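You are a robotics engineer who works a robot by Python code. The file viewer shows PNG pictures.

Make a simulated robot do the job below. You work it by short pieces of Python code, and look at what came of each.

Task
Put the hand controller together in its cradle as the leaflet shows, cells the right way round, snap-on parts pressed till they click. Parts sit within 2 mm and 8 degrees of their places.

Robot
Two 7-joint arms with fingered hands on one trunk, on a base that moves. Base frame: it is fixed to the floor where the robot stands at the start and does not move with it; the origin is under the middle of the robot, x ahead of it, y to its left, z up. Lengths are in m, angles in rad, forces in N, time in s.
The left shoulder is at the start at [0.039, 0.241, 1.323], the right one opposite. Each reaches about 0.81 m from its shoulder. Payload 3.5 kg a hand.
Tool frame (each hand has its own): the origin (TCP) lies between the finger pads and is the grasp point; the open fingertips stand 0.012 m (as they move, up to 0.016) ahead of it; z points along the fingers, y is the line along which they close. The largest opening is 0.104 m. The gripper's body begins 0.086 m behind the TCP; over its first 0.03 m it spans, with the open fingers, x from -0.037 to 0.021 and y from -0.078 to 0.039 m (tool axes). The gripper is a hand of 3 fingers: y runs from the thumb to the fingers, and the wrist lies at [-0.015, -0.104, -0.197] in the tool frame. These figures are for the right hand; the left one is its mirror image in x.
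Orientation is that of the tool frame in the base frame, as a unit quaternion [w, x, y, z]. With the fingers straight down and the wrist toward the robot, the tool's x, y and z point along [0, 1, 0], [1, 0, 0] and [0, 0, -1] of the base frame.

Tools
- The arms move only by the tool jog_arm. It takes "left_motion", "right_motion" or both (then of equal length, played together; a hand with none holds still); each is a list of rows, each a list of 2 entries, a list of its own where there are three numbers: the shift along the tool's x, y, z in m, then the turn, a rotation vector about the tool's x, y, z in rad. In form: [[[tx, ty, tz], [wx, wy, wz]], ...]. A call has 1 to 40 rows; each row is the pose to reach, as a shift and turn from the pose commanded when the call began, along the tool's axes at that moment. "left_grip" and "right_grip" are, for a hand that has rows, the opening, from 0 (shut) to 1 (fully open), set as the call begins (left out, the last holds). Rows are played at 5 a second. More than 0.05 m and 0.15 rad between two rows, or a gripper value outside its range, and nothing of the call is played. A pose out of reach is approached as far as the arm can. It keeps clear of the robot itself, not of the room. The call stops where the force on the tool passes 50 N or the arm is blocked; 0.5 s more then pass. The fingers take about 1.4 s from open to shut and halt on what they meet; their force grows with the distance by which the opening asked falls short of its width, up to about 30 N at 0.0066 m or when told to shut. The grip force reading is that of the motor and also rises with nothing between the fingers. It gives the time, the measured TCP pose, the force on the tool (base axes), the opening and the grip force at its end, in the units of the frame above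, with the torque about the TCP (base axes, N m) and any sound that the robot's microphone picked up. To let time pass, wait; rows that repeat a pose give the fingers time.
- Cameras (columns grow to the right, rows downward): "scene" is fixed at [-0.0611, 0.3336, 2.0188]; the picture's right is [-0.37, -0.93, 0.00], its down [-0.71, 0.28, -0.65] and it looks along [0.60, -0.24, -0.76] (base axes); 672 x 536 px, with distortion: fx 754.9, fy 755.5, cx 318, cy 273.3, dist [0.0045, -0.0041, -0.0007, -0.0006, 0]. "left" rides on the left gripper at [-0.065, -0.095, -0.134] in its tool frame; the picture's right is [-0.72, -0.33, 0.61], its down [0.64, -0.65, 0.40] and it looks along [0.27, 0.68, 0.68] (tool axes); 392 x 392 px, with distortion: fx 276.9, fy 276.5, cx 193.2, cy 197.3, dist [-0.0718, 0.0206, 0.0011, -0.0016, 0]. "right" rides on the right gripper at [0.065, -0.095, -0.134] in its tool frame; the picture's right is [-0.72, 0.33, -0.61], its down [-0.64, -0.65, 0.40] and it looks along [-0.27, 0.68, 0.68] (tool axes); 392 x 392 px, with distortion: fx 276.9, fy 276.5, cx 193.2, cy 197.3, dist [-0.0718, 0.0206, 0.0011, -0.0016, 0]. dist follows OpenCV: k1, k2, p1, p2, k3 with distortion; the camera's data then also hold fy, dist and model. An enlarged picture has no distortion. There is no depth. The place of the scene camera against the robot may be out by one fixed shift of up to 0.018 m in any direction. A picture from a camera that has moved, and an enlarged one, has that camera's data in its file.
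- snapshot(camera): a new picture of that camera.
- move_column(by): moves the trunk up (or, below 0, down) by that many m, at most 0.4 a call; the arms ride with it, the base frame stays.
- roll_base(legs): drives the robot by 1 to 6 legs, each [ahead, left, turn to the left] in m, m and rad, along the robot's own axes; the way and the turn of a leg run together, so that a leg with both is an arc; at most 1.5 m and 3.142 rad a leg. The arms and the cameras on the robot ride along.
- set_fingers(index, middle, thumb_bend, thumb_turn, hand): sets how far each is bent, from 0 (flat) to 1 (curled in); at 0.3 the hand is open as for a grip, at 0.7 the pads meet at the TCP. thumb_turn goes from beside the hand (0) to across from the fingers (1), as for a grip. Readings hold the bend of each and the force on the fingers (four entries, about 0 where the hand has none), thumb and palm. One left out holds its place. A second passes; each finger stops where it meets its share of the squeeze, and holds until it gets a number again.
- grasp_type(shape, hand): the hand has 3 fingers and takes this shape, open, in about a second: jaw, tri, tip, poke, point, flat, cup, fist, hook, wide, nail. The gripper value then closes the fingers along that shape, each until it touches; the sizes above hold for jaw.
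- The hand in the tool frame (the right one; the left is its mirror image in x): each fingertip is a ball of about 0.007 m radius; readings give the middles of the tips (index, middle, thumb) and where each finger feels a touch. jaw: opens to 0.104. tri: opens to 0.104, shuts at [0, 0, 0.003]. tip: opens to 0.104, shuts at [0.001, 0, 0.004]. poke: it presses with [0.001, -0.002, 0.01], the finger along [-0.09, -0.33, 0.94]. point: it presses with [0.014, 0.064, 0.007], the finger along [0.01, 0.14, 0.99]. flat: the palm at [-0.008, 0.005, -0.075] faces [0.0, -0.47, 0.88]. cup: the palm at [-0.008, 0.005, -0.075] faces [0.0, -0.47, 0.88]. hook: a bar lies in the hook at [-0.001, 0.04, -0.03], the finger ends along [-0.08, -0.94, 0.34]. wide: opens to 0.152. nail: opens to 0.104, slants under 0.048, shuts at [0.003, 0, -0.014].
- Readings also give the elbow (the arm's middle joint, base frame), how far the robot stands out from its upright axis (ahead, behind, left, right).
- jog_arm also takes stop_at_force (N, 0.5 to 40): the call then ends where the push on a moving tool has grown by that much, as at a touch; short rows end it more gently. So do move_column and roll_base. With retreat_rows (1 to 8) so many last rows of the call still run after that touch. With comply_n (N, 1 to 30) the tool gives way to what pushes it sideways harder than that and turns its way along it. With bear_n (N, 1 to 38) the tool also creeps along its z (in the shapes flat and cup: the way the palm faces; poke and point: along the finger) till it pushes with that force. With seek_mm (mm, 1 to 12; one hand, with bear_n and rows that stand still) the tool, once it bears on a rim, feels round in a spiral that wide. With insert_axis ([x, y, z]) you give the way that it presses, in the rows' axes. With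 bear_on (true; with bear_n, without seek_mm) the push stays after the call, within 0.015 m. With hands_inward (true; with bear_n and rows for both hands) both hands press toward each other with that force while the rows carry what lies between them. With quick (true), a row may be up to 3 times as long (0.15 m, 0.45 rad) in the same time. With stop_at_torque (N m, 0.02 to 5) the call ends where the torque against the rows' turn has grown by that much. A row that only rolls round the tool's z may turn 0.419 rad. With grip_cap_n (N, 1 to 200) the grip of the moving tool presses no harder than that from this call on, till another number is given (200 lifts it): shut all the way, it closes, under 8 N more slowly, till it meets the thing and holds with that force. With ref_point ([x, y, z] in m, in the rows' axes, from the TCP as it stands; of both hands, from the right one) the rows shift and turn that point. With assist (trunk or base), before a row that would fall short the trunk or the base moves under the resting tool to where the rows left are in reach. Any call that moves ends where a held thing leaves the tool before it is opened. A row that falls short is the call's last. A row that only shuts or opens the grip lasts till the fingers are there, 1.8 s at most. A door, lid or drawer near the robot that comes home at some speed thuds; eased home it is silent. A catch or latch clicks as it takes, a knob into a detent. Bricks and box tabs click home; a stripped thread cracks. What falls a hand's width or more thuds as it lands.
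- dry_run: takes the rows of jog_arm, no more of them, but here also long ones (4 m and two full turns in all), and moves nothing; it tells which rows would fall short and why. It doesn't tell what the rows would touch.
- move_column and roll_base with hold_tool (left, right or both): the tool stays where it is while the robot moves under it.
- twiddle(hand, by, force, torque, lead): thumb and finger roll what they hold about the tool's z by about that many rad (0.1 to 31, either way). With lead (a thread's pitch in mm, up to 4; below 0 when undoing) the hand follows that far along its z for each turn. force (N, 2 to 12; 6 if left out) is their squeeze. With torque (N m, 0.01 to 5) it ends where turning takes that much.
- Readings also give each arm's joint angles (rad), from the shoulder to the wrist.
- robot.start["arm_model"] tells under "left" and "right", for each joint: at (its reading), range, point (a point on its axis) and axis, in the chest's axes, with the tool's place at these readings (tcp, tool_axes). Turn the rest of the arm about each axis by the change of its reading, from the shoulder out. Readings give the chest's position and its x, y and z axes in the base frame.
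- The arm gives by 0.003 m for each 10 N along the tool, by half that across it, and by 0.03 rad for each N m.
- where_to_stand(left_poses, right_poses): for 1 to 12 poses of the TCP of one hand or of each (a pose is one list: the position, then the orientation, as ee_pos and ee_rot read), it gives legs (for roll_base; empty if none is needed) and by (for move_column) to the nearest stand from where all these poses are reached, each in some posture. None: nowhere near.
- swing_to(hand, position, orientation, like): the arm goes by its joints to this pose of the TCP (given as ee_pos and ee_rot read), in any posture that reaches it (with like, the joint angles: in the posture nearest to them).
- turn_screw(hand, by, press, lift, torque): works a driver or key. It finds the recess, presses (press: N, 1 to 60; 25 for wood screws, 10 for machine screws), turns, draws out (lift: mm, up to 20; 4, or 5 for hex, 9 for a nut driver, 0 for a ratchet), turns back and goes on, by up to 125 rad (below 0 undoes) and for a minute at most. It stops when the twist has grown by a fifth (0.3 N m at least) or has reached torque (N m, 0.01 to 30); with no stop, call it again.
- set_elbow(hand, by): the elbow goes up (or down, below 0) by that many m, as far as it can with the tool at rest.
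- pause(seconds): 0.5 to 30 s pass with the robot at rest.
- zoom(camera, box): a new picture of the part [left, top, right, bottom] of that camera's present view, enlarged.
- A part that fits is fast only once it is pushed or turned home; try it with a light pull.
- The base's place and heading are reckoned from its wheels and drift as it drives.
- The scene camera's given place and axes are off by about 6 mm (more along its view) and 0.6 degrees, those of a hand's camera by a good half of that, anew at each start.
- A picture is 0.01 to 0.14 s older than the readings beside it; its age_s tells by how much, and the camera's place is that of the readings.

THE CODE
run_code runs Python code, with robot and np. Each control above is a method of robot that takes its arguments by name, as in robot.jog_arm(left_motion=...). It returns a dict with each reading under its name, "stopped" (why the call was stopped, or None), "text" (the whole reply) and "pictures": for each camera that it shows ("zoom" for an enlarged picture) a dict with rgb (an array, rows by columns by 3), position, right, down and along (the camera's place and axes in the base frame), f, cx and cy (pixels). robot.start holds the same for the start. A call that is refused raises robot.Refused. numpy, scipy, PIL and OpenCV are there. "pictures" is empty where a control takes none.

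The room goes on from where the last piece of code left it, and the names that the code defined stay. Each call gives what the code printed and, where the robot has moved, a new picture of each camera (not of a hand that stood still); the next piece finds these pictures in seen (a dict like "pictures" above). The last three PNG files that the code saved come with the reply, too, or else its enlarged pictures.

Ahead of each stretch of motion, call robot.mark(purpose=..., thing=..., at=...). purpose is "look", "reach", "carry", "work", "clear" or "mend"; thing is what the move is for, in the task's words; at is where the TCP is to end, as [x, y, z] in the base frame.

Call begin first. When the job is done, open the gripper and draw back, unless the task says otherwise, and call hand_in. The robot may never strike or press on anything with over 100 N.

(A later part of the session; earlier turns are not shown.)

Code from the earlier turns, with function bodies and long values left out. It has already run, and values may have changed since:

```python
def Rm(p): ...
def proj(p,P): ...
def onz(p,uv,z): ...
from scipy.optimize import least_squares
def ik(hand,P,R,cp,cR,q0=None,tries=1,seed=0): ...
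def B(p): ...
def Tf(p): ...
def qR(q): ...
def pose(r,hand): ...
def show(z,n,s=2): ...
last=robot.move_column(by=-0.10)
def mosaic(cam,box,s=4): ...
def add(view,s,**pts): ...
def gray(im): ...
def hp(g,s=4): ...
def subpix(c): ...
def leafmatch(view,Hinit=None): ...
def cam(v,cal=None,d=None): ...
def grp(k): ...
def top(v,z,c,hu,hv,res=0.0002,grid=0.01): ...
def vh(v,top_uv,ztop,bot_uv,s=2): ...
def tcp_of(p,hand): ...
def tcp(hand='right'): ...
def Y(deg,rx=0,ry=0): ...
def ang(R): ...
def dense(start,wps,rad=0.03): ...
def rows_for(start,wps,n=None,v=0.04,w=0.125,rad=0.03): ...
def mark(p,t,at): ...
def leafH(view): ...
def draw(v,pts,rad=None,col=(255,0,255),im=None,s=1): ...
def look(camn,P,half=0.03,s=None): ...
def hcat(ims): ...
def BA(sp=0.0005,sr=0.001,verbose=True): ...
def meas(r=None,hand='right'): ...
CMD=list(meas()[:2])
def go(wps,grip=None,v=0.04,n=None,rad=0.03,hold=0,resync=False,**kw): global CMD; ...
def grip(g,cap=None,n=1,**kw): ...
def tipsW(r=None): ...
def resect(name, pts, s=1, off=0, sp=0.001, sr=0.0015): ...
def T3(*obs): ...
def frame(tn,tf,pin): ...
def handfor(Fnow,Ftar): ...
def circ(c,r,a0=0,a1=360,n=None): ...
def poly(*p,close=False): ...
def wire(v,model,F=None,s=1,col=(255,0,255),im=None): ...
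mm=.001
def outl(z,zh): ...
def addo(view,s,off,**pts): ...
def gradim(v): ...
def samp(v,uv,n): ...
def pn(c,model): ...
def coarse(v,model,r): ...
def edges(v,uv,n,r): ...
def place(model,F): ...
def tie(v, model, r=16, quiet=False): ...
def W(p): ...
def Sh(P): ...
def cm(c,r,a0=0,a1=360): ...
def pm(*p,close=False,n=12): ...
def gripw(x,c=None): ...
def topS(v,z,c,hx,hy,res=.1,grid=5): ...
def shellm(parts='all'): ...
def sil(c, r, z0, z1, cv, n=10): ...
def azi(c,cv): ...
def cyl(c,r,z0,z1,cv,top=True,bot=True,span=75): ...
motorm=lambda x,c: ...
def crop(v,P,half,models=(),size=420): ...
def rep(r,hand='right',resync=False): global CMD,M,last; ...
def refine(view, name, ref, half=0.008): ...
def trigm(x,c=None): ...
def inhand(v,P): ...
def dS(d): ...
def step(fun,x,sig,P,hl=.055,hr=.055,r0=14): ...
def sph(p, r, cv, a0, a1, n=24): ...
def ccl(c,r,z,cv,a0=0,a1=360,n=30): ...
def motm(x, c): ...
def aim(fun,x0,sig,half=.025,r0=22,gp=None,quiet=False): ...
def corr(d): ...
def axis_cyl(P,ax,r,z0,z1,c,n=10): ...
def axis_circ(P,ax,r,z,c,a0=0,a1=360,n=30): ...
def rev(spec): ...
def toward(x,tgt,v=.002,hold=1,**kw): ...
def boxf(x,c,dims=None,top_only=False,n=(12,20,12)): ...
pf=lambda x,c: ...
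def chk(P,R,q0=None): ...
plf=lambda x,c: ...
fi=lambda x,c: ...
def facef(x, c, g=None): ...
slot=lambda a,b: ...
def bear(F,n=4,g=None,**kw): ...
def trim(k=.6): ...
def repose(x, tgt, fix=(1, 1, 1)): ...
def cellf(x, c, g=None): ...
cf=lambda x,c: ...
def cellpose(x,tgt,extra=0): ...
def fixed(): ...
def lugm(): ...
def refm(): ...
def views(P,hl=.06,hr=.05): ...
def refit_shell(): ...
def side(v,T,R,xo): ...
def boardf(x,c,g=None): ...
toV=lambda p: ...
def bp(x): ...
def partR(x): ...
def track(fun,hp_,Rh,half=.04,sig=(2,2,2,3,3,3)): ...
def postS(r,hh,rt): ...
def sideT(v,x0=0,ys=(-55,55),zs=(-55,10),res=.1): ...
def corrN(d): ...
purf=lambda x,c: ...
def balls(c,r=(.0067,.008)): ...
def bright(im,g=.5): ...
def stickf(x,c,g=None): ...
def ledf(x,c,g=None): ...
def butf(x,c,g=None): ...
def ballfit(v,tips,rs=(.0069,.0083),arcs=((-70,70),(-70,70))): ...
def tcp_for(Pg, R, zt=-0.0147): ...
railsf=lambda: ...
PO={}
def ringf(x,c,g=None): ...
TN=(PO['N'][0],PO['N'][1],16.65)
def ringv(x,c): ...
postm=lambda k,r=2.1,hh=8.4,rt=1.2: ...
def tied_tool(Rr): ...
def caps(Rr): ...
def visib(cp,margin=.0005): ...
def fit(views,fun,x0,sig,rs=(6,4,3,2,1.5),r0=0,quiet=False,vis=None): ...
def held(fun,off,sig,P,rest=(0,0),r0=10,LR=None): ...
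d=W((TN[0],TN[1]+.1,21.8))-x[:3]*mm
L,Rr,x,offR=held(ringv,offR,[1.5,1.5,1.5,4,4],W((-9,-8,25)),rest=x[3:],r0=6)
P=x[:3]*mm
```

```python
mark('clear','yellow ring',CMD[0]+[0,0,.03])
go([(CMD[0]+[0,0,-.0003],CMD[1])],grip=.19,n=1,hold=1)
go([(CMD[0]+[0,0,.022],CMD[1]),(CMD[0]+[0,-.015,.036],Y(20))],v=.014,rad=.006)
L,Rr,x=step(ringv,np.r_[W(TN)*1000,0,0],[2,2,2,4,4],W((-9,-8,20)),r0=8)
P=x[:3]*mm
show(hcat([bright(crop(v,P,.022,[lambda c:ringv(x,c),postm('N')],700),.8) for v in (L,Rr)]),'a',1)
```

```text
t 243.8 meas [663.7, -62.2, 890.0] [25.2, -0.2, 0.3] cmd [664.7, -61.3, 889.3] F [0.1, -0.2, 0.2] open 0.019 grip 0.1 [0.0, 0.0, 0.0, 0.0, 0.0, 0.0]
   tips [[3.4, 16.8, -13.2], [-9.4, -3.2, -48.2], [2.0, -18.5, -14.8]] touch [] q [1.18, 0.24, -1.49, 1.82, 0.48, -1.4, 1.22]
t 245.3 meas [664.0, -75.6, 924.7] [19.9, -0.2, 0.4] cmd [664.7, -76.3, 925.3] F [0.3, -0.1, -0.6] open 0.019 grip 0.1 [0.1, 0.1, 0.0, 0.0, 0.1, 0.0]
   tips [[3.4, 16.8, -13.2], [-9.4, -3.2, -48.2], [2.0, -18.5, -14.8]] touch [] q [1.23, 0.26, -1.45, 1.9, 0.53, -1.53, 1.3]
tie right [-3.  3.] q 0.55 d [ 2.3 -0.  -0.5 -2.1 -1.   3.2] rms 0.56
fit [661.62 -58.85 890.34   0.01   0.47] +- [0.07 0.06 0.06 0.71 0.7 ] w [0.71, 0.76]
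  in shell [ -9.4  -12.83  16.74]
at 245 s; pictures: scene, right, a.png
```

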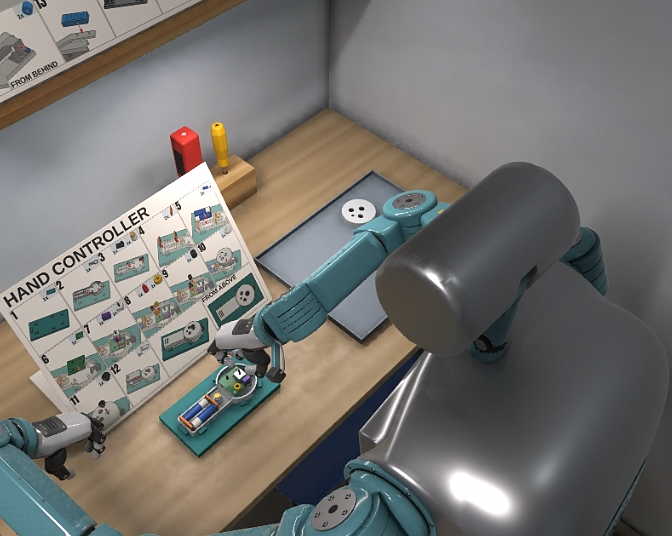

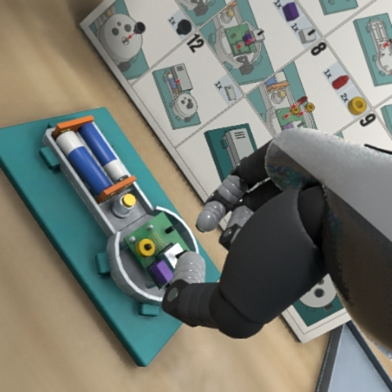

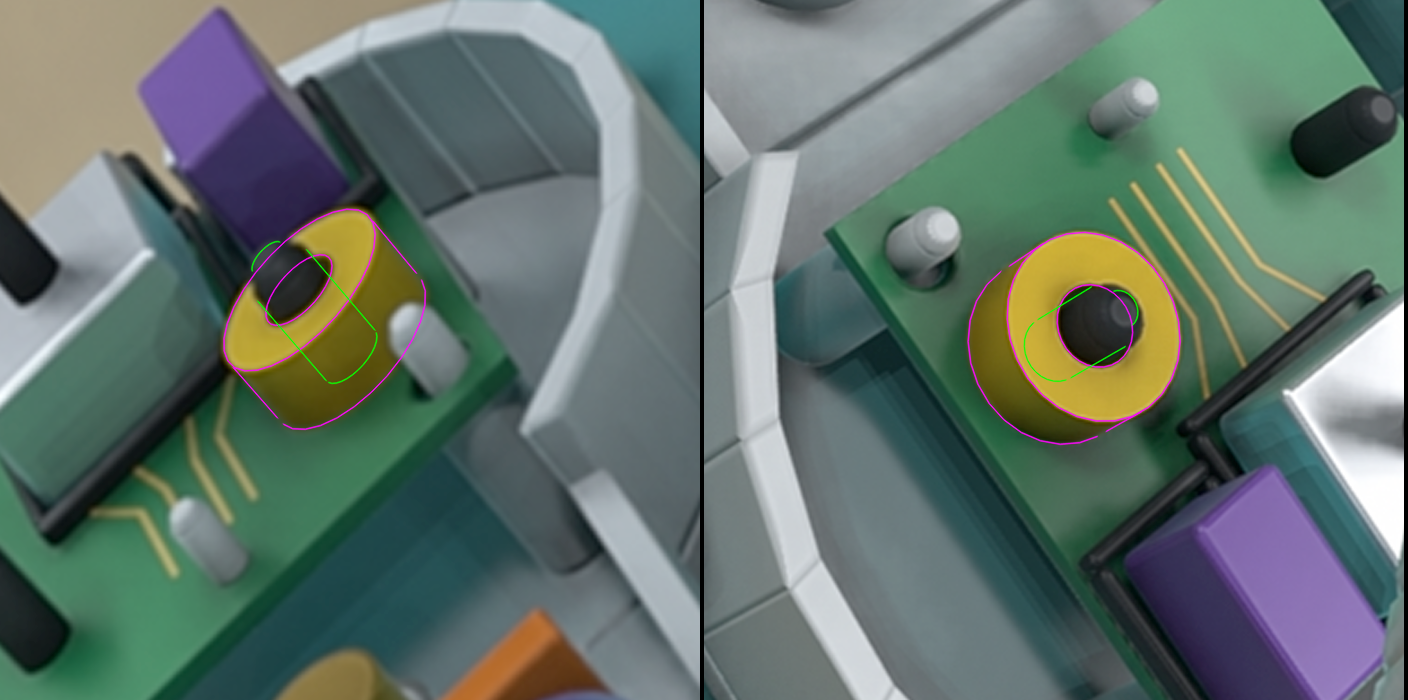

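```python
XRN=x
PR=np.array([.6558,-.5345,.8650]);RR=Y(-30)
mark('reach','yellow ring',tcp_for(PR+[0,0,.0072],RR))
Th=tcp_for(PR+[0,0,.026],RR);print(chk(Th,RR))
trim(.6)
go([(np.array([.657,-.49,.92]),Y(-27)),(Th+[0,0,.014],RR),(Th,RR)],v=.045,rad=.02,hold=1)
v,x,d=aim(ringf,[*(PR*1000),0,0],[3,3,.01,.01,.01],half=.035);print(d*1000)
print('to go',(tcp_for(x[:3]*mm+[0,0,.0072],M[1])-M[0])*1000)
show(crop(v,x[:3]*mm+[0,0,.008],.03,[lambda c:ringf(x,c)],800),'a',1)
```

```text
(np.float64(0.0), array([ 1.09,  1.48, -1.53,  2.19,  0.48, -1.15,  1.69]), array([ 0.374, -0.673,  1.194]))
t 248.3 meas [653.5, -536.6, 875.9] [-29.8, 0.1, 0.2] cmd [653.9, -536.6, 876.3] F [0.1, 0.3, 0.2] open 0.019 grip 0.1 [0.0, 0.1, 0.0, 0.0, 0.0, 0.0]
   tips [[3.4, 16.8, -13.2], [-9.4, -3.2, -48.2], [2.0, -18.5, -14.8]] touch [] q [0.85, 1.48, -1.28, 2.18, 0.48, -1.14, 1.67]
fit [ 655.83 -535.89  865.     -0.      0.  ] +- [0.04 0.04 0.01 0.01 0.01] w [0.51]
[  2.3368   0.6866 -10.8626]
to go [  0.4215  -1.3742 -18.3722]
at 248 s; pictures: scene, right, a.png
```

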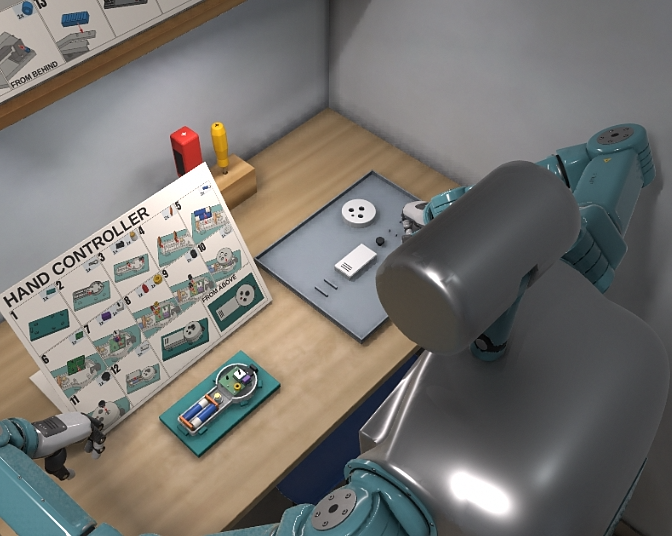

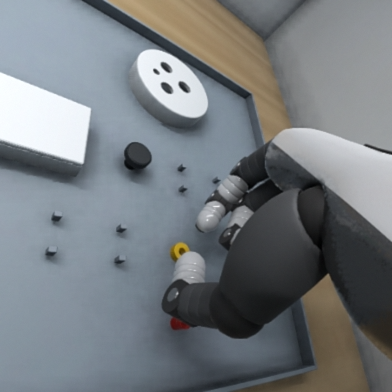

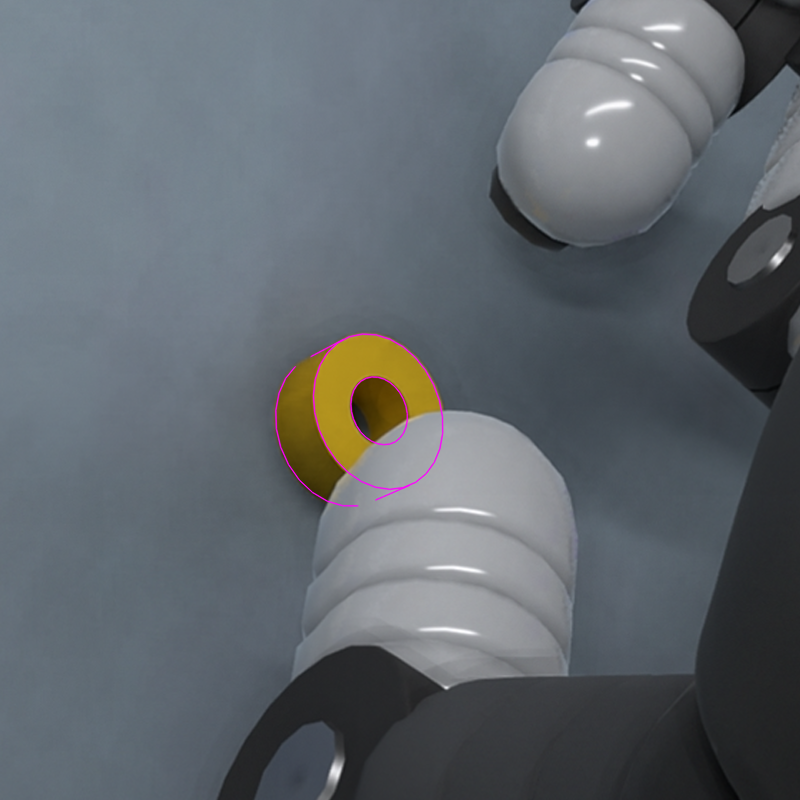

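```python
trim(.8)
go([(np.r_[CMD[0][:2]+[.0004,-.0015],.868],RR),(np.r_[CMD[0][:2]+[.0004,-.0015],.8595],RR)],v=.007,rad=.003)
bear(3,3)
v,x,d=aim(ringf,x,[3,3,.01,.01,.01],half=.035,r0=14);print(M[1].T@d*1000)
print('to go',M[1].T@(tcp_for(x[:3]*mm+[0,0,.0072],M[1])-M[0])*1000)
show(crop(v,x[:3]*mm+[0,0,.005],.025,[lambda c:ringf(x,c)],800),'a',1)
```

```text
t 249.6 meas [655.1, -538.8, 858.8] [-29.8, 0.1, 0.3] cmd [654.0, -538.1, 859.5] F [0.1, 0.3, 0.1] open 0.019 grip 0.2 [0.4, 0.1, 0.1, 0.1, 0.0, 0.0]
   tips [[3.4, 16.8, -13.2], [-9.4, -3.2, -48.2], [2.0, -18.5, -14.8]] touch [[5.7, 13.4, -5.2], None, None] q [0.82, 1.45, -1.29, 2.14, 0.44, -1.12, 1.69]
t 250.5 meas [655.2, -538.8, 857.5] [-29.8, -0.0, 0.3] cmd [654.0, -538.1, 859.5] F [-0.6, -0.1, 2.3] open 0.0197 grip 0.2 [1.6, 0.0, 0.1, 0.0, 1.1, 0.0]
   tips [[1.7, 16.8, -13.8], [-9.4, -3.2, -48.2], [2.0, -18.5, -14.8]] touch [[6.3, 13.3, -7.1], None, [1.4, -17.4, -7.0]] q [0.82, 1.45, -1.29, 2.13, 0.43, -1.11, 1.7]
fit [ 656.39 -534.98  865.     -0.      0.  ] +- [0.03 0.04 0.01 0.01 0.01] w [0.6]
[ 3.9849 -0.8552 -7.4451]
to go [ 1.2251 -1.4515  0.055 ]
at 251 s; pictures: scene, right, a.png
```

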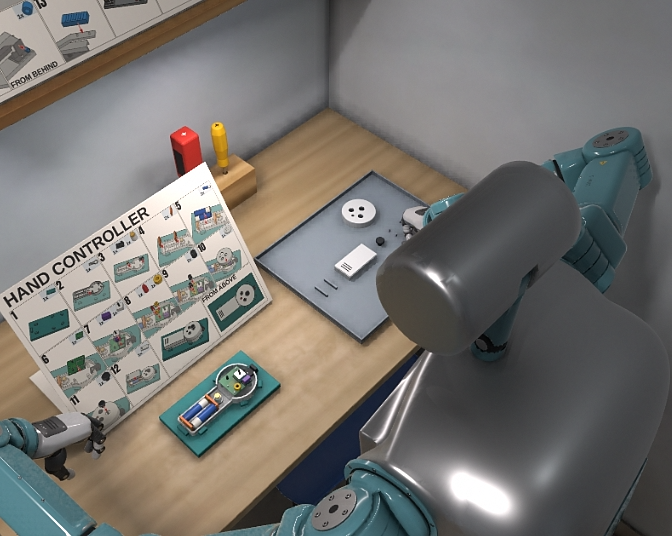

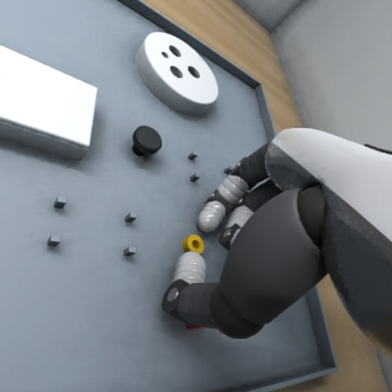

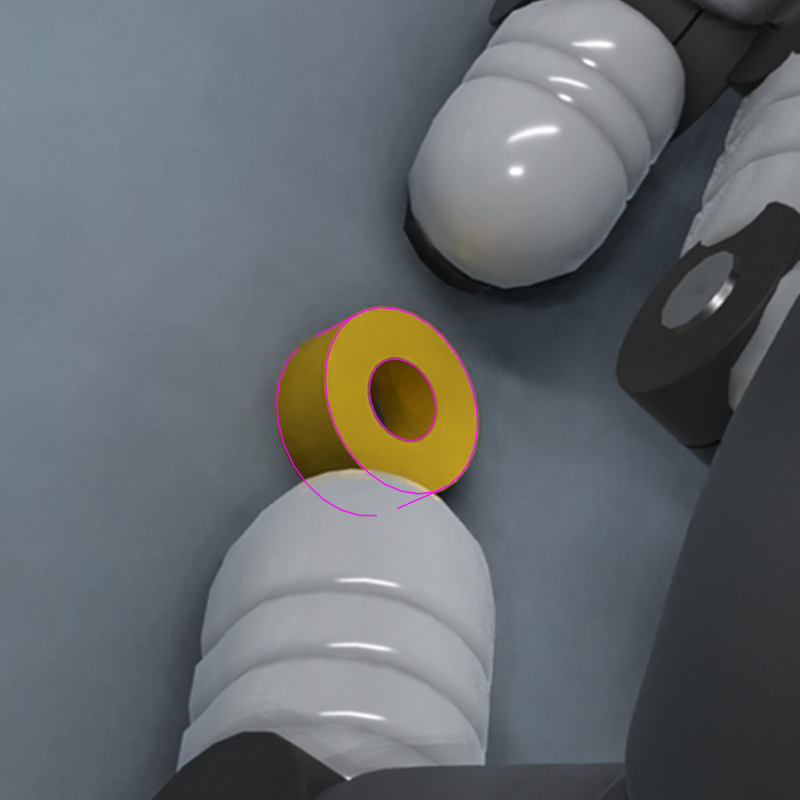

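```python
r=rep(robot.jog_arm(right_motion=[[[.0013,0,0],[0,0,0]]]*5,right_grip=0.,bear_n=3,grip_cap_n=5));CMD[0]=M[0].copy()
TF=(PO['F'][0],PO['F'][1],16.65)
mark('carry','yellow ring',W(TF)+[0,0,.005]-Y(0)@offR)
if last['right_opening']>.005:
    go([(CMD[0]+[0,0,.024],RR)],v=.008,rad=.002)
v=look('right',M[0]+[0,0,.008],.035,6);T,R=tcp_of(v,'right');v['d']=np.r_[M[0]-T,0,0,0]
x=fit([v],ringv,np.r_[(M[0]+M[1]@[.003,-.0005,-.0065])*1000,0,0],[2,2,.3,5,5],r0=8,vis=visib(caps(v)));print(M[1].T@(x[:3]*mm-M[0])*1000)
show(crop(v,x[:3]*mm+[0,0,.005],.02,[lambda c:ringv(x,c)],700),'a',1)
```

```text
t 252.0 meas [655.7, -537.1, 857.4] [-29.8, 0.0, 0.4] cmd [655.2, -538.8, 856.6] F [0.5, -0.7, 2.9] open 0.0085 grip 5.7 [5.3, 0.0, 0.1, 0.1, 3.6, 0.1]
   tips [[2.6, 9.7, -14.5], [-8.8, -3.5, -52.3], [2.6, -11.7, -16.0]] touch [[3.5, 6.8, -9.1], None, [3.3, -7.4, -11.9]] q [0.82, 1.44, -1.29, 2.14, 0.43, -1.12, 1.7]
t 253.5 meas [655.1, -537.3, 881.3] [-29.7, 0.1, 0.3] cmd [655.7, -537.1, 881.4] F [0.2, 0.2, 0.3] open 0.0073 grip 5.3 [2.9, 0.1, 0.0, 0.1, 2.7, 0.0]
   tips [[2.6, 9.7, -14.5], [-8.9, -4.0, -57.3], [2.6, -11.7, -16.0]] touch [[1.9, 3.9, -10.4], None, [2.2, -7.3, -11.4]] q [0.84, 1.48, -1.26, 2.18, 0.5, -1.15, 1.66]
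fit [ 656.93 -534.49  887.85    0.13    2.31] +- [0.2  0.27 0.3  1.84 1.4 ] w [0.26]
[ 3.4502  0.2034 -6.5211]
at 254 s; pictures: scene, right, a.png
```

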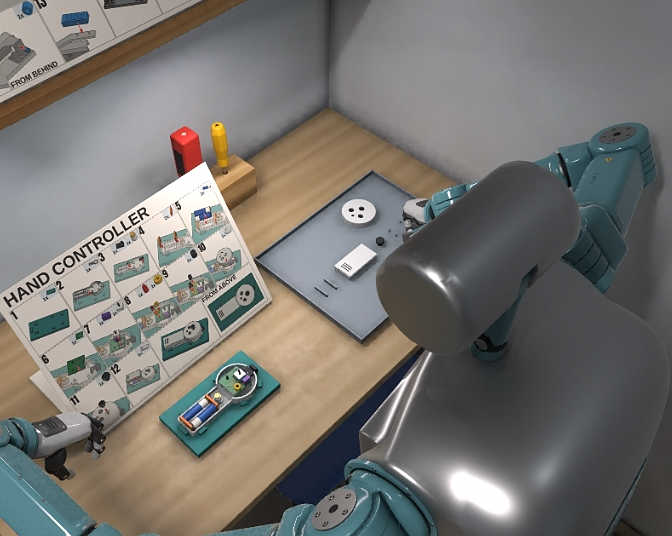

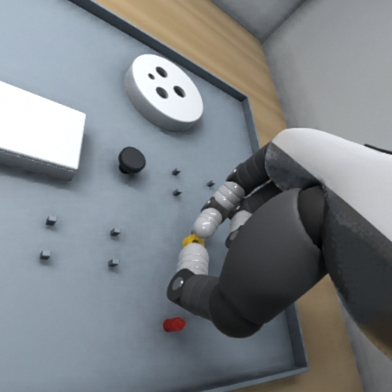

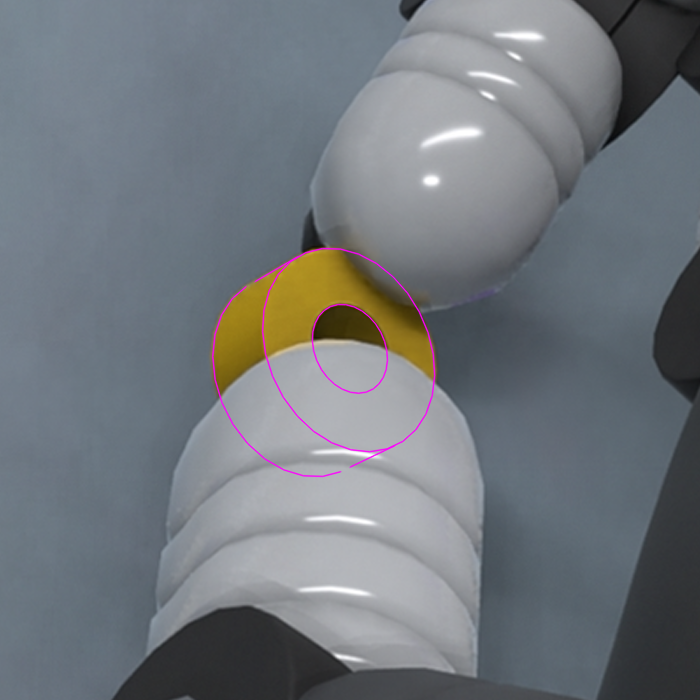

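```python
offR=np.array([.0036,-.0003,-.0067]);RF=Y(0)
Tq=W((TF[0],TF[1],32))-RF@offR
go([(np.array([.658,-.50,.925]),RR),(np.r_[Tq[:2]+[0,-.02],.926],RF),(np.r_[Tq[:2],.922],RF),(Tq,RF)],v=.032,rad=.012,hold=1)
L,Rr,x,offR=held(ringv,offR,[1.5,1.5,1.5,4,4],W((-9,8,28)),r0=10)
P=x[:3]*mm
show(hcat([bright(crop(v,P,.022,[lambda c:ringv(x,c),postm('F')],700),.8) for v in (L,Rr)]),'a',1)
```

```text
t 256.6 meas [676.7, -228.8, 926.7] [-10.4, -0.1, -0.1] cmd [676.7, -228.8, 926.7] F [-0.3, 0.9, 1.1] open 0.0 grip 1.6 [0.0, 0.0, 0.0, 0.1, 0.0, 0.1]
   tips [[3.7, 4.8, -12.6], [-8.5, -3.7, -47.4], [2.3, -7.7, -14.8]] touch [] q [1.11, 0.57, -1.32, 2.14, 0.46, -1.82, 1.59]
   >> stopped in row 14 (right hand): the held thing left the tool; the commanded pose is now the measured one
code43:37: RuntimeWarning: invalid value encountered in scalar divide
  if not quiet: print('tie',v['cam'],sh,'q %.2f'%q,'d',(v['d']*1000).round(1),'rms %.2f'%np.sqrt((w*((e-uv)*n).sum(1)**2).sum()/w.sum()))
tie right [-14. -14.] q 0.00 d [0. 0. 0. 0. 0. 0.] rms nan
fit [ 677.06 -224.53  933.02    0.      0.  ] +- [1.5 1.5 1.5 4.  4. ] w [0.0, 0.0]
  in shell [156.4    1.27  59.42] in hand [ 3.6 -0.3 -6.7]
at 257 s; pictures: scene, right, a.png
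```

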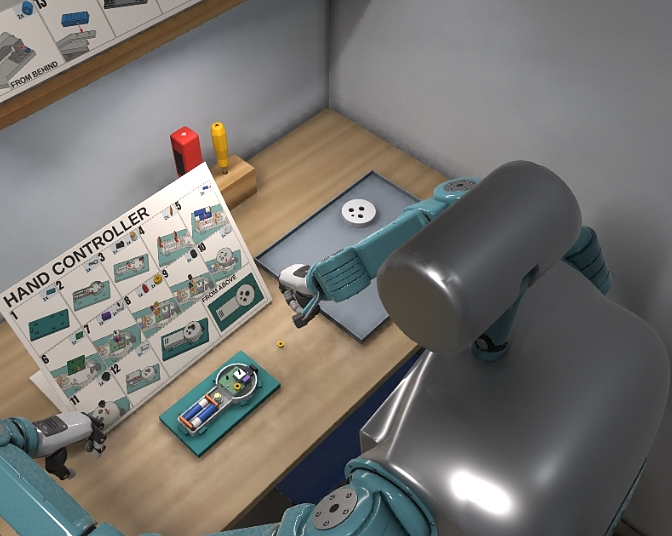

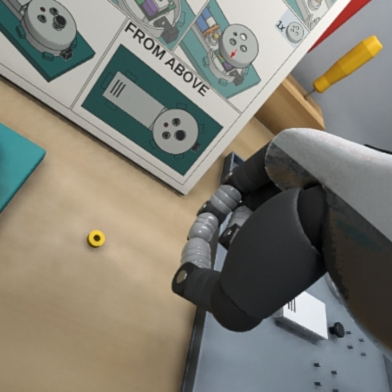

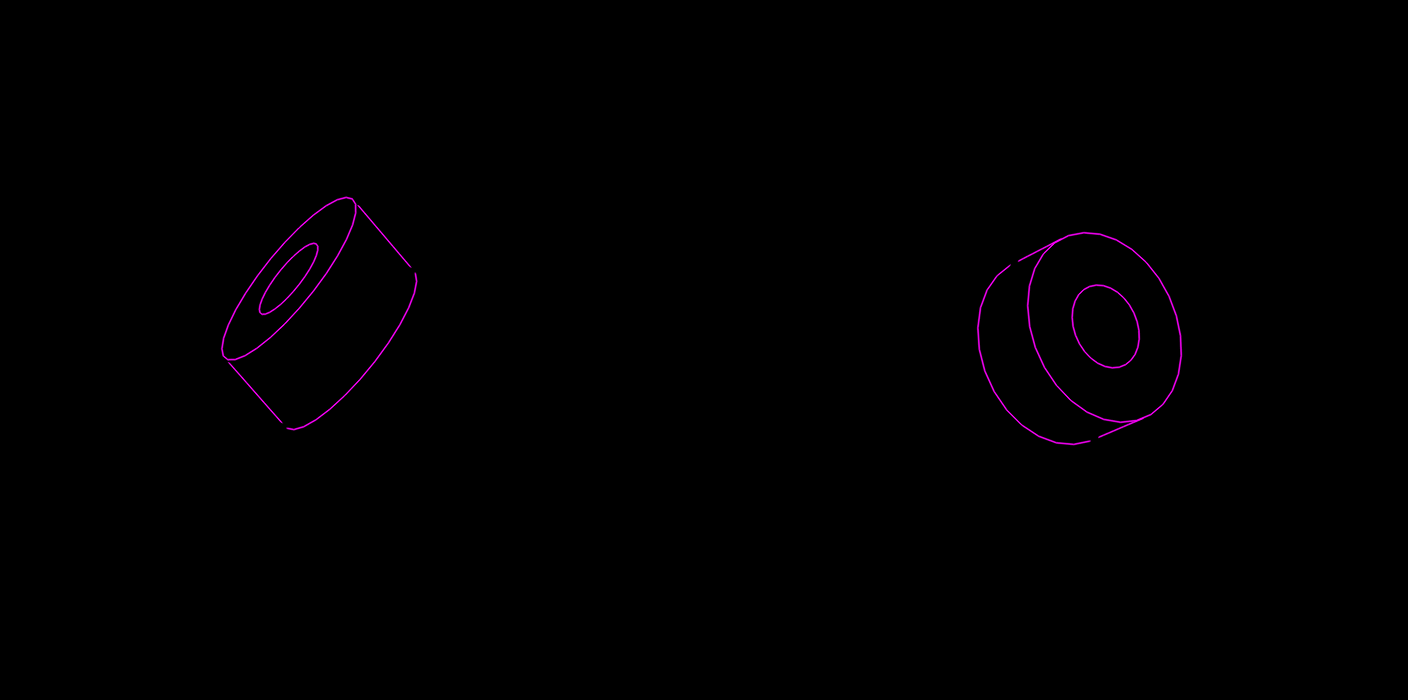

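```python
sc=dict(robot.snapshot(camera='scene')['pictures']['scene']);sc['cam']='scene'
Pg=onz(cam(sc),(281,344),.866);print(Pg)
S=look('scene',Pg,.04);S['d']=np.zeros(6)
Lt=look('left',Pg,.03);Lt['d']=np.array([.9,1.1,.1,-.9,1.4,-.9])*mm
v=look('right',Pg,.03);T,R=tcp_of(v,'right');v['d']=np.r_[M[0]-T,0,0,0]
x=fit([S,Lt,v],ringf,[*(Pg[:2]*1000),861,0,0],[3,3,3,.01,.01],r0=30)
xv=fit([v],ringf,x,[3,3,.01,.01,.01],r0=10)
show(hcat([crop(vv,x[:3]*mm,.02,[lambda c:ringf(x,c)],500) for vv in (S,Lt,v)]),'a',1)
print(Sh(x[:3]*mm))
```

```text
[ 0.6839 -0.1852  0.866 ]
fit [ 686.27 -185.6   860.65    0.     -0.  ] +- [0.06 0.04 0.11 0.01 0.01] w [0.21, 0.23, 0.65]
fit [ 686.32 -185.6   860.65    0.      0.  ] +- [0.03 0.03 0.01 0.01 0.01] w [0.88]
[117.5454  10.7913 -12.9537]
at 257 s; pictures: a.png
```

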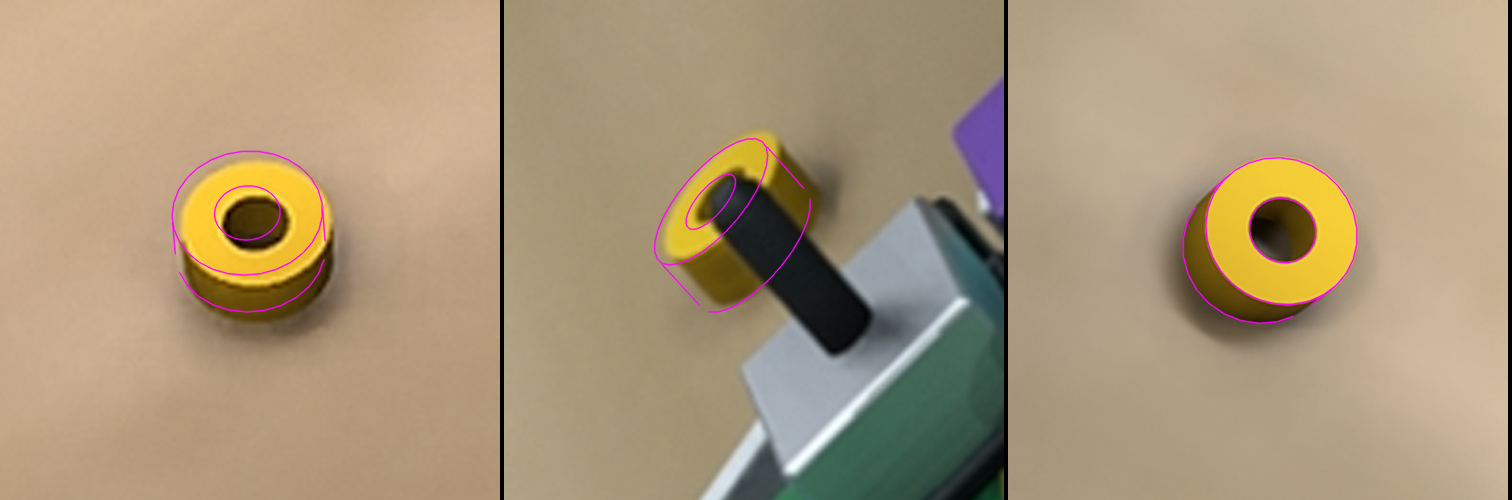

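```python
PR=np.array([.6863,-.1856,.8607]);RR=Y(0)
mark('mend','yellow ring',tcp_for(PR+[0,0,.0072],RR))
Th=tcp_for(PR+[0,0,.02],RR)
go([(Th+[0,0,.02],RR),(Th,RR)],grip=.19,v=.014,rad=.012,hold=1)
v,x,d=aim(ringf,[*(PR*1000),0,0],[3,3,.01,.01,.01],half=.035);print(d*1000)
tg=(tcp_for(x[:3]*mm+[0,0,.0072],M[1])-M[0]);print('to go',tg*1000)
show(crop(v,x[:3]*mm+[0,0,.008],.03,[lambda c:ringf(x,c)],600),'a',1)
```

```text
t 258.6 meas [686.3, -187.3, 865.5] [-0.2, -0.2, -0.2] cmd [685.7, -188.4, 866.0] F [-0.2, 0.2, -0.4] open 0.0191 grip 0.1 [0.0, 0.1, 0.0, 0.0, 0.0, 0.1]
   tips [[2.0, 16.2, -13.1], [-8.5, -3.7, -47.4], [2.1, -18.0, -15.2]] touch [] q [1.04, 0.49, -1.41, 1.96, 0.35, -1.58, 1.48]
fit [ 686.21 -185.97  860.7    -0.      0.  ] +- [0.04 0.03 0.01 0.01 0.01] w [0.5]
[-0.1119  1.3485 -4.7595]
to go [ -0.6834  -1.5119 -12.2491]
at 259 s; pictures: scene, right, a.png
```

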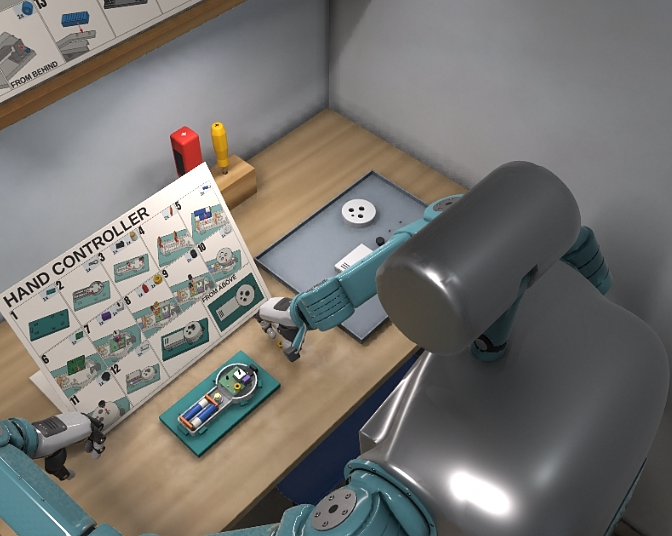

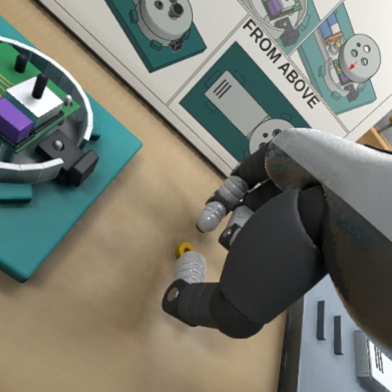

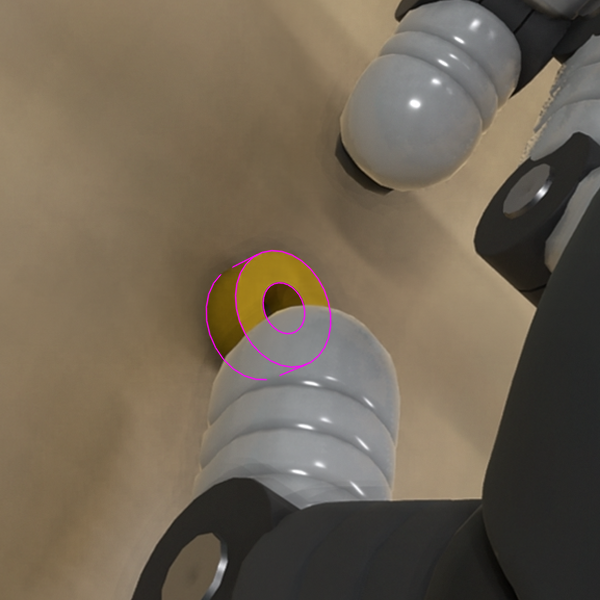

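```python
trim(.7)
go([(np.r_[CMD[0][:2]+[-.0003,-.001],.8552],RR)],v=.006,rad=.003)
bear(3,3)
v,x,d=aim(ringf,x,[3,3,.01,.01,.01],half=.035,r0=14);print(M[1].T@d*1000)
print('to go',M[1].T@(tcp_for(x[:3]*mm+[0,0,.0072],M[1])-M[0])*1000)
Lt=look('left',x[:3]*mm,.04);Lt['d']=np.array([.9,1.1,.1,-.9,1.4,-.9])*mm
show(hcat([crop(vv,x[:3]*mm+[0,0,.005],.025,[lambda c:ringf(x,c)],700) for vv in (v,Lt)]),'a',1)
```

```text
t 259.5 meas [685.0, -189.6, 856.2] [-0.2, -0.1, -0.2] cmd [685.8, -188.6, 855.2] F [1.0, -0.7, -0.1] open 0.0191 grip 0.0 [0.0, 0.2, 0.0, 0.1, 0.1, 0.0]
   tips [[2.0, 16.2, -13.1], [-8.5, -3.7, -47.4], [2.1, -18.0, -15.2]] touch [] q [1.02, 0.5, -1.42, 1.95, 0.33, -1.56, 1.48]
t 260.6 meas [685.0, -189.6, 853.0] [-0.4, -0.2, -0.2] cmd [685.8, -188.6, 855.2] F [0.2, 0.1, 1.0] open 0.0198 grip 0.1 [2.0, 0.0, 0.1, 0.0, 0.3, 0.0]
   tips [[2.9, 17.4, -13.5], [-8.5, -3.7, -47.4], [2.1, -18.0, -15.2]] touch [[6.2, 12.9, -7.8], None, None] q [1.02, 0.5, -1.42, 1.94, 0.32, -1.55, 1.48]
fit [ 686.07 -186.74  860.7    -0.      0.  ] +- [0.04 0.03 0.01 0.01 0.01] w [0.65]
[ 2.8649  1.1098 -7.7358]
to go [ 0.0409  0.5349 -0.2357]
at 261 s; pictures: scene, right, a.png
```

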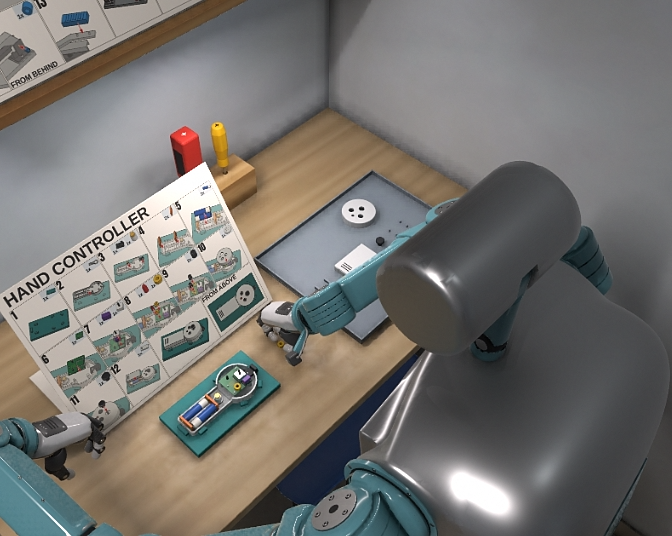

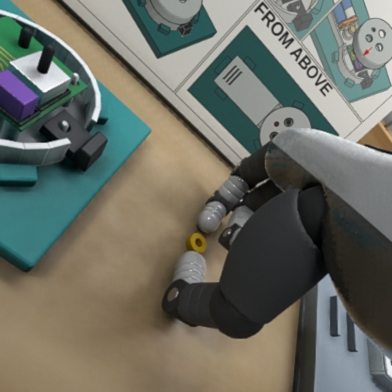

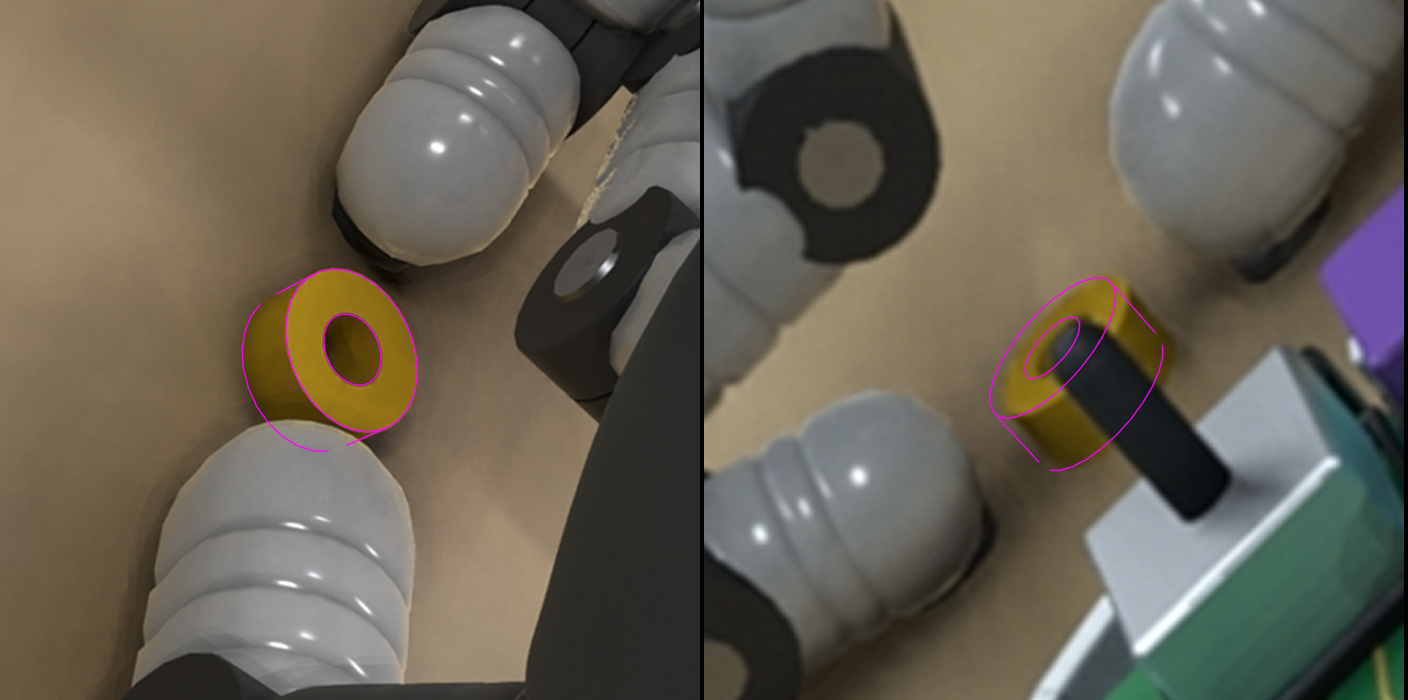

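```python
r=rep(robot.jog_arm(right_motion=[[[0,0,0],[-.035,0,0]]]*5,right_grip=0.,bear_n=3.5,grip_cap_n=8));RR=Y(0,-2);CMD=[M[0].copy(),RR]
def ringnow():
    v=look('right',M[0]+[0,0,.008],.035,6);T,R=tcp_of(v,'right');v['d']=np.r_[M[0]-T,0,0,0]
    x=fit([v],ringv,np.r_[(M[0]+M[1]@[.003,-.0005,-.007])*1000,0,0],[2,2,.05,5,5],r0=8,vis=visib(caps(v)));print(M[1].T@(x[:3]*mm-M[0])*1000)
    return crop(v,M[0]+M[1]@[.003,-.0005,-.010],.016,[lambda c:ringv(x,c)],500)
i1=ringnow()
if last['right_opening']>.004:
    go([(CMD[0]+[0,0,.012],RR)],v=.003,rad=.002)
i2=ringnow()
Lt=look('left',M[0]+[0,0,.008],.04);Lt['d']=np.array([.9,1.1,.1,-.9,1.4,-.9])*mm
show(hcat([i1,i2]),'a',1.2);show(sideT(Lt,3,ys=(-30,30),zs=(-28,2),res=.05),'b',1)
```

```text
t 262.1 meas [685.1, -189.7, 853.1] [-0.3, -2.0, 0.0] cmd [685.0, -189.6, 852.1] F [0.9, -0.0, 3.4] open 0.0076 grip 7.4 [6.9, 0.0, 0.1, 0.0, 5.2, 0.0]
   tips [[3.6, 10.0, -14.3], [-8.4, -4.2, -51.9], [3.3, -12.8, -16.3]] touch [[2.7, 5.8, -10.5], None, [2.1, -7.1, -11.2]] q [1.01, 0.5, -1.43, 1.96, 0.28, -1.55, 1.5]
fit [ 685.44 -186.71  860.11   -0.19    0.31] +- [0.13 0.08 0.05 2.05 0.92] w [0.29]
[ 2.9746  0.6047 -6.963 ]
t 263.7 meas [684.7, -189.9, 863.2] [-0.3, -1.8, -0.0] cmd [685.1, -189.7, 865.1] F [0.9, -0.1, -0.7] open 0.006 grip 8.1 [6.6, 0.0, 0.1, 0.1, 6.8, 0.0]
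   tips [[2.6, 8.9, -14.6], [-7.9, -2.9, -59.2], [3.1, -11.7, -14.8]] touch [[1.6, 3.7, -8.7], None, [1.3, -6.9, -9.8]] q [1.02, 0.5, -1.42, 1.98, 0.3, -1.58, 1.49]
fit [ 684.03 -186.71  870.16    0.07    4.18] +- [0.18 0.09 0.05 2.41 1.  ] w [0.24]
[ 3.2031 -0.4693 -6.999 ]
at 264 s; pictures: scene, right, a.png, b.png
```

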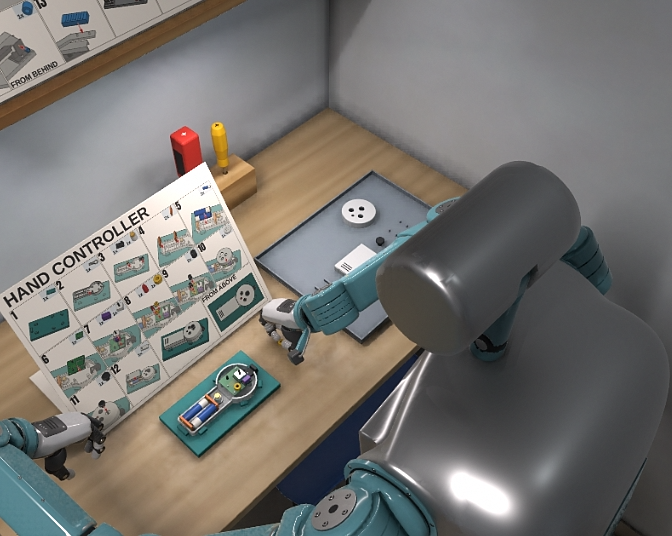

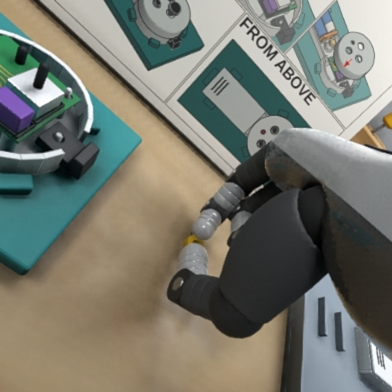

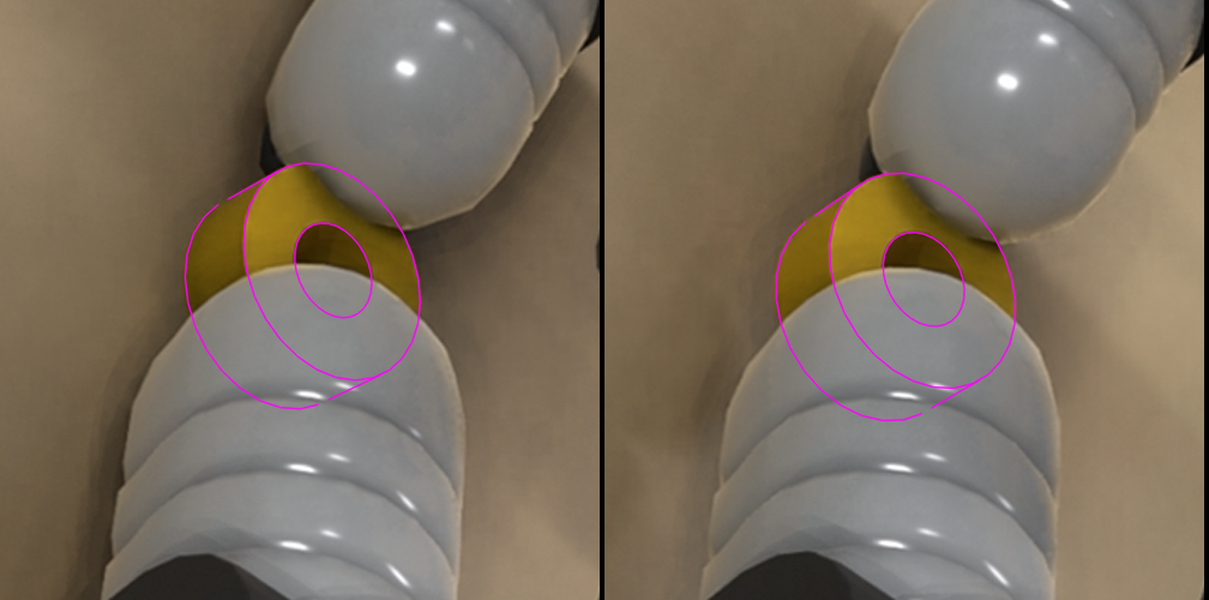

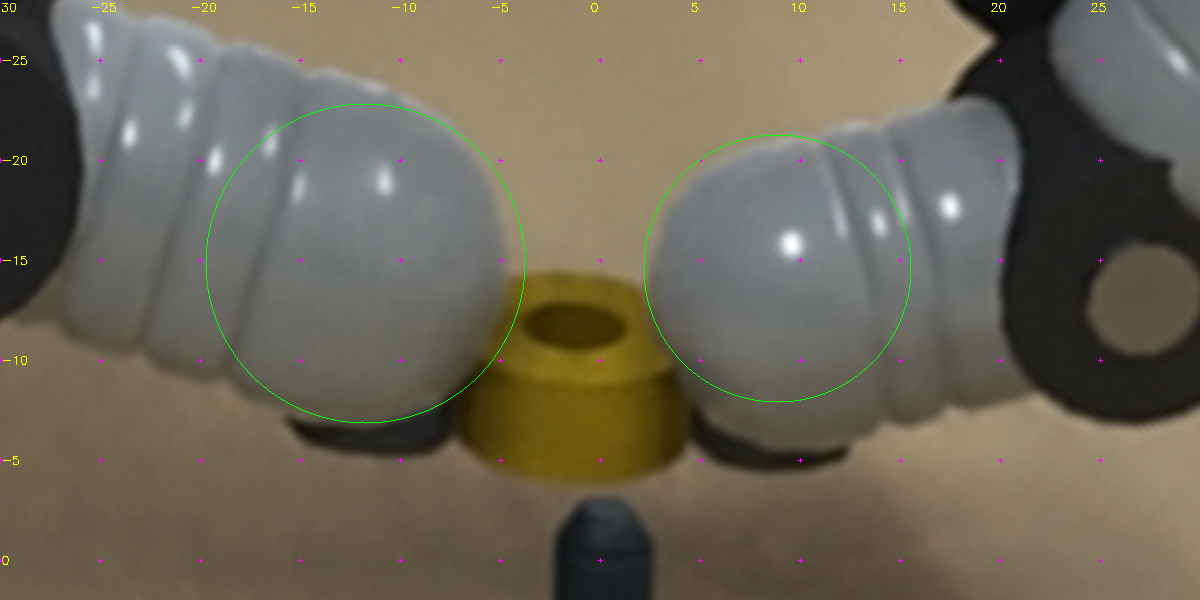

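```python
mark('carry','yellow ring',W(TF)+[0,0,.005]-RR@offR)
offR=np.array([.0034,-.0005,-.0067]);RF=Y(0,-1)
Tq=W((TF[0],TF[1],31))-RF@offR
go([(np.array([.686,-.175,.908]),RR),(np.r_[Tq[:2]+[0,-.04],.914],RF),(np.r_[Tq[:2],.913],RF),(Tq,RF)],v=.015,rad=.008,hold=1)
L,Rr,x,offR=held(ringv,offR,[1.5,1.5,1.5,4,4],W((-9,8,28)),r0=10)
P=x[:3]*mm
show(hcat([bright(crop(v,P,.022,[lambda c:ringv(x,c),postm('F')],700),.8) for v in (L,Rr)]),'a',1)
```

```text
t 266.9 meas [688.9, -62.0, 896.5] [-0.3, -1.2, -0.0] cmd [688.5, -62.1, 897.9] F [0.3, 0.1, -0.7] open 0.006 grip 8.0 [6.6, 0.0, 0.0, 0.1, 6.6, 0.1]
   tips [[2.6, 8.9, -14.6], [-7.9, -2.9, -59.2], [3.1, -11.7, -14.8]] touch [[0.5, 4.2, -8.8], None, [0.5, -7.2, -9.8]] q [1.13, 0.08, -1.41, 1.66, 0.35, -1.69, 1.49]
tie right [6. 3.] q 0.47 d [ 1.   0.1 -0.  -1.5 -0.4  3.4] rms 0.64
fit [687.52 -57.49 903.63   1.26   4.43] +- [0.18 0.09 0.1  1.78 0.87] w [0.35, 0.22]
  in shell [-10.55  13.08  30.03] in hand [ 3.94 -1.59 -8.06]
at 267 s; pictures: scene, right, a.png
```

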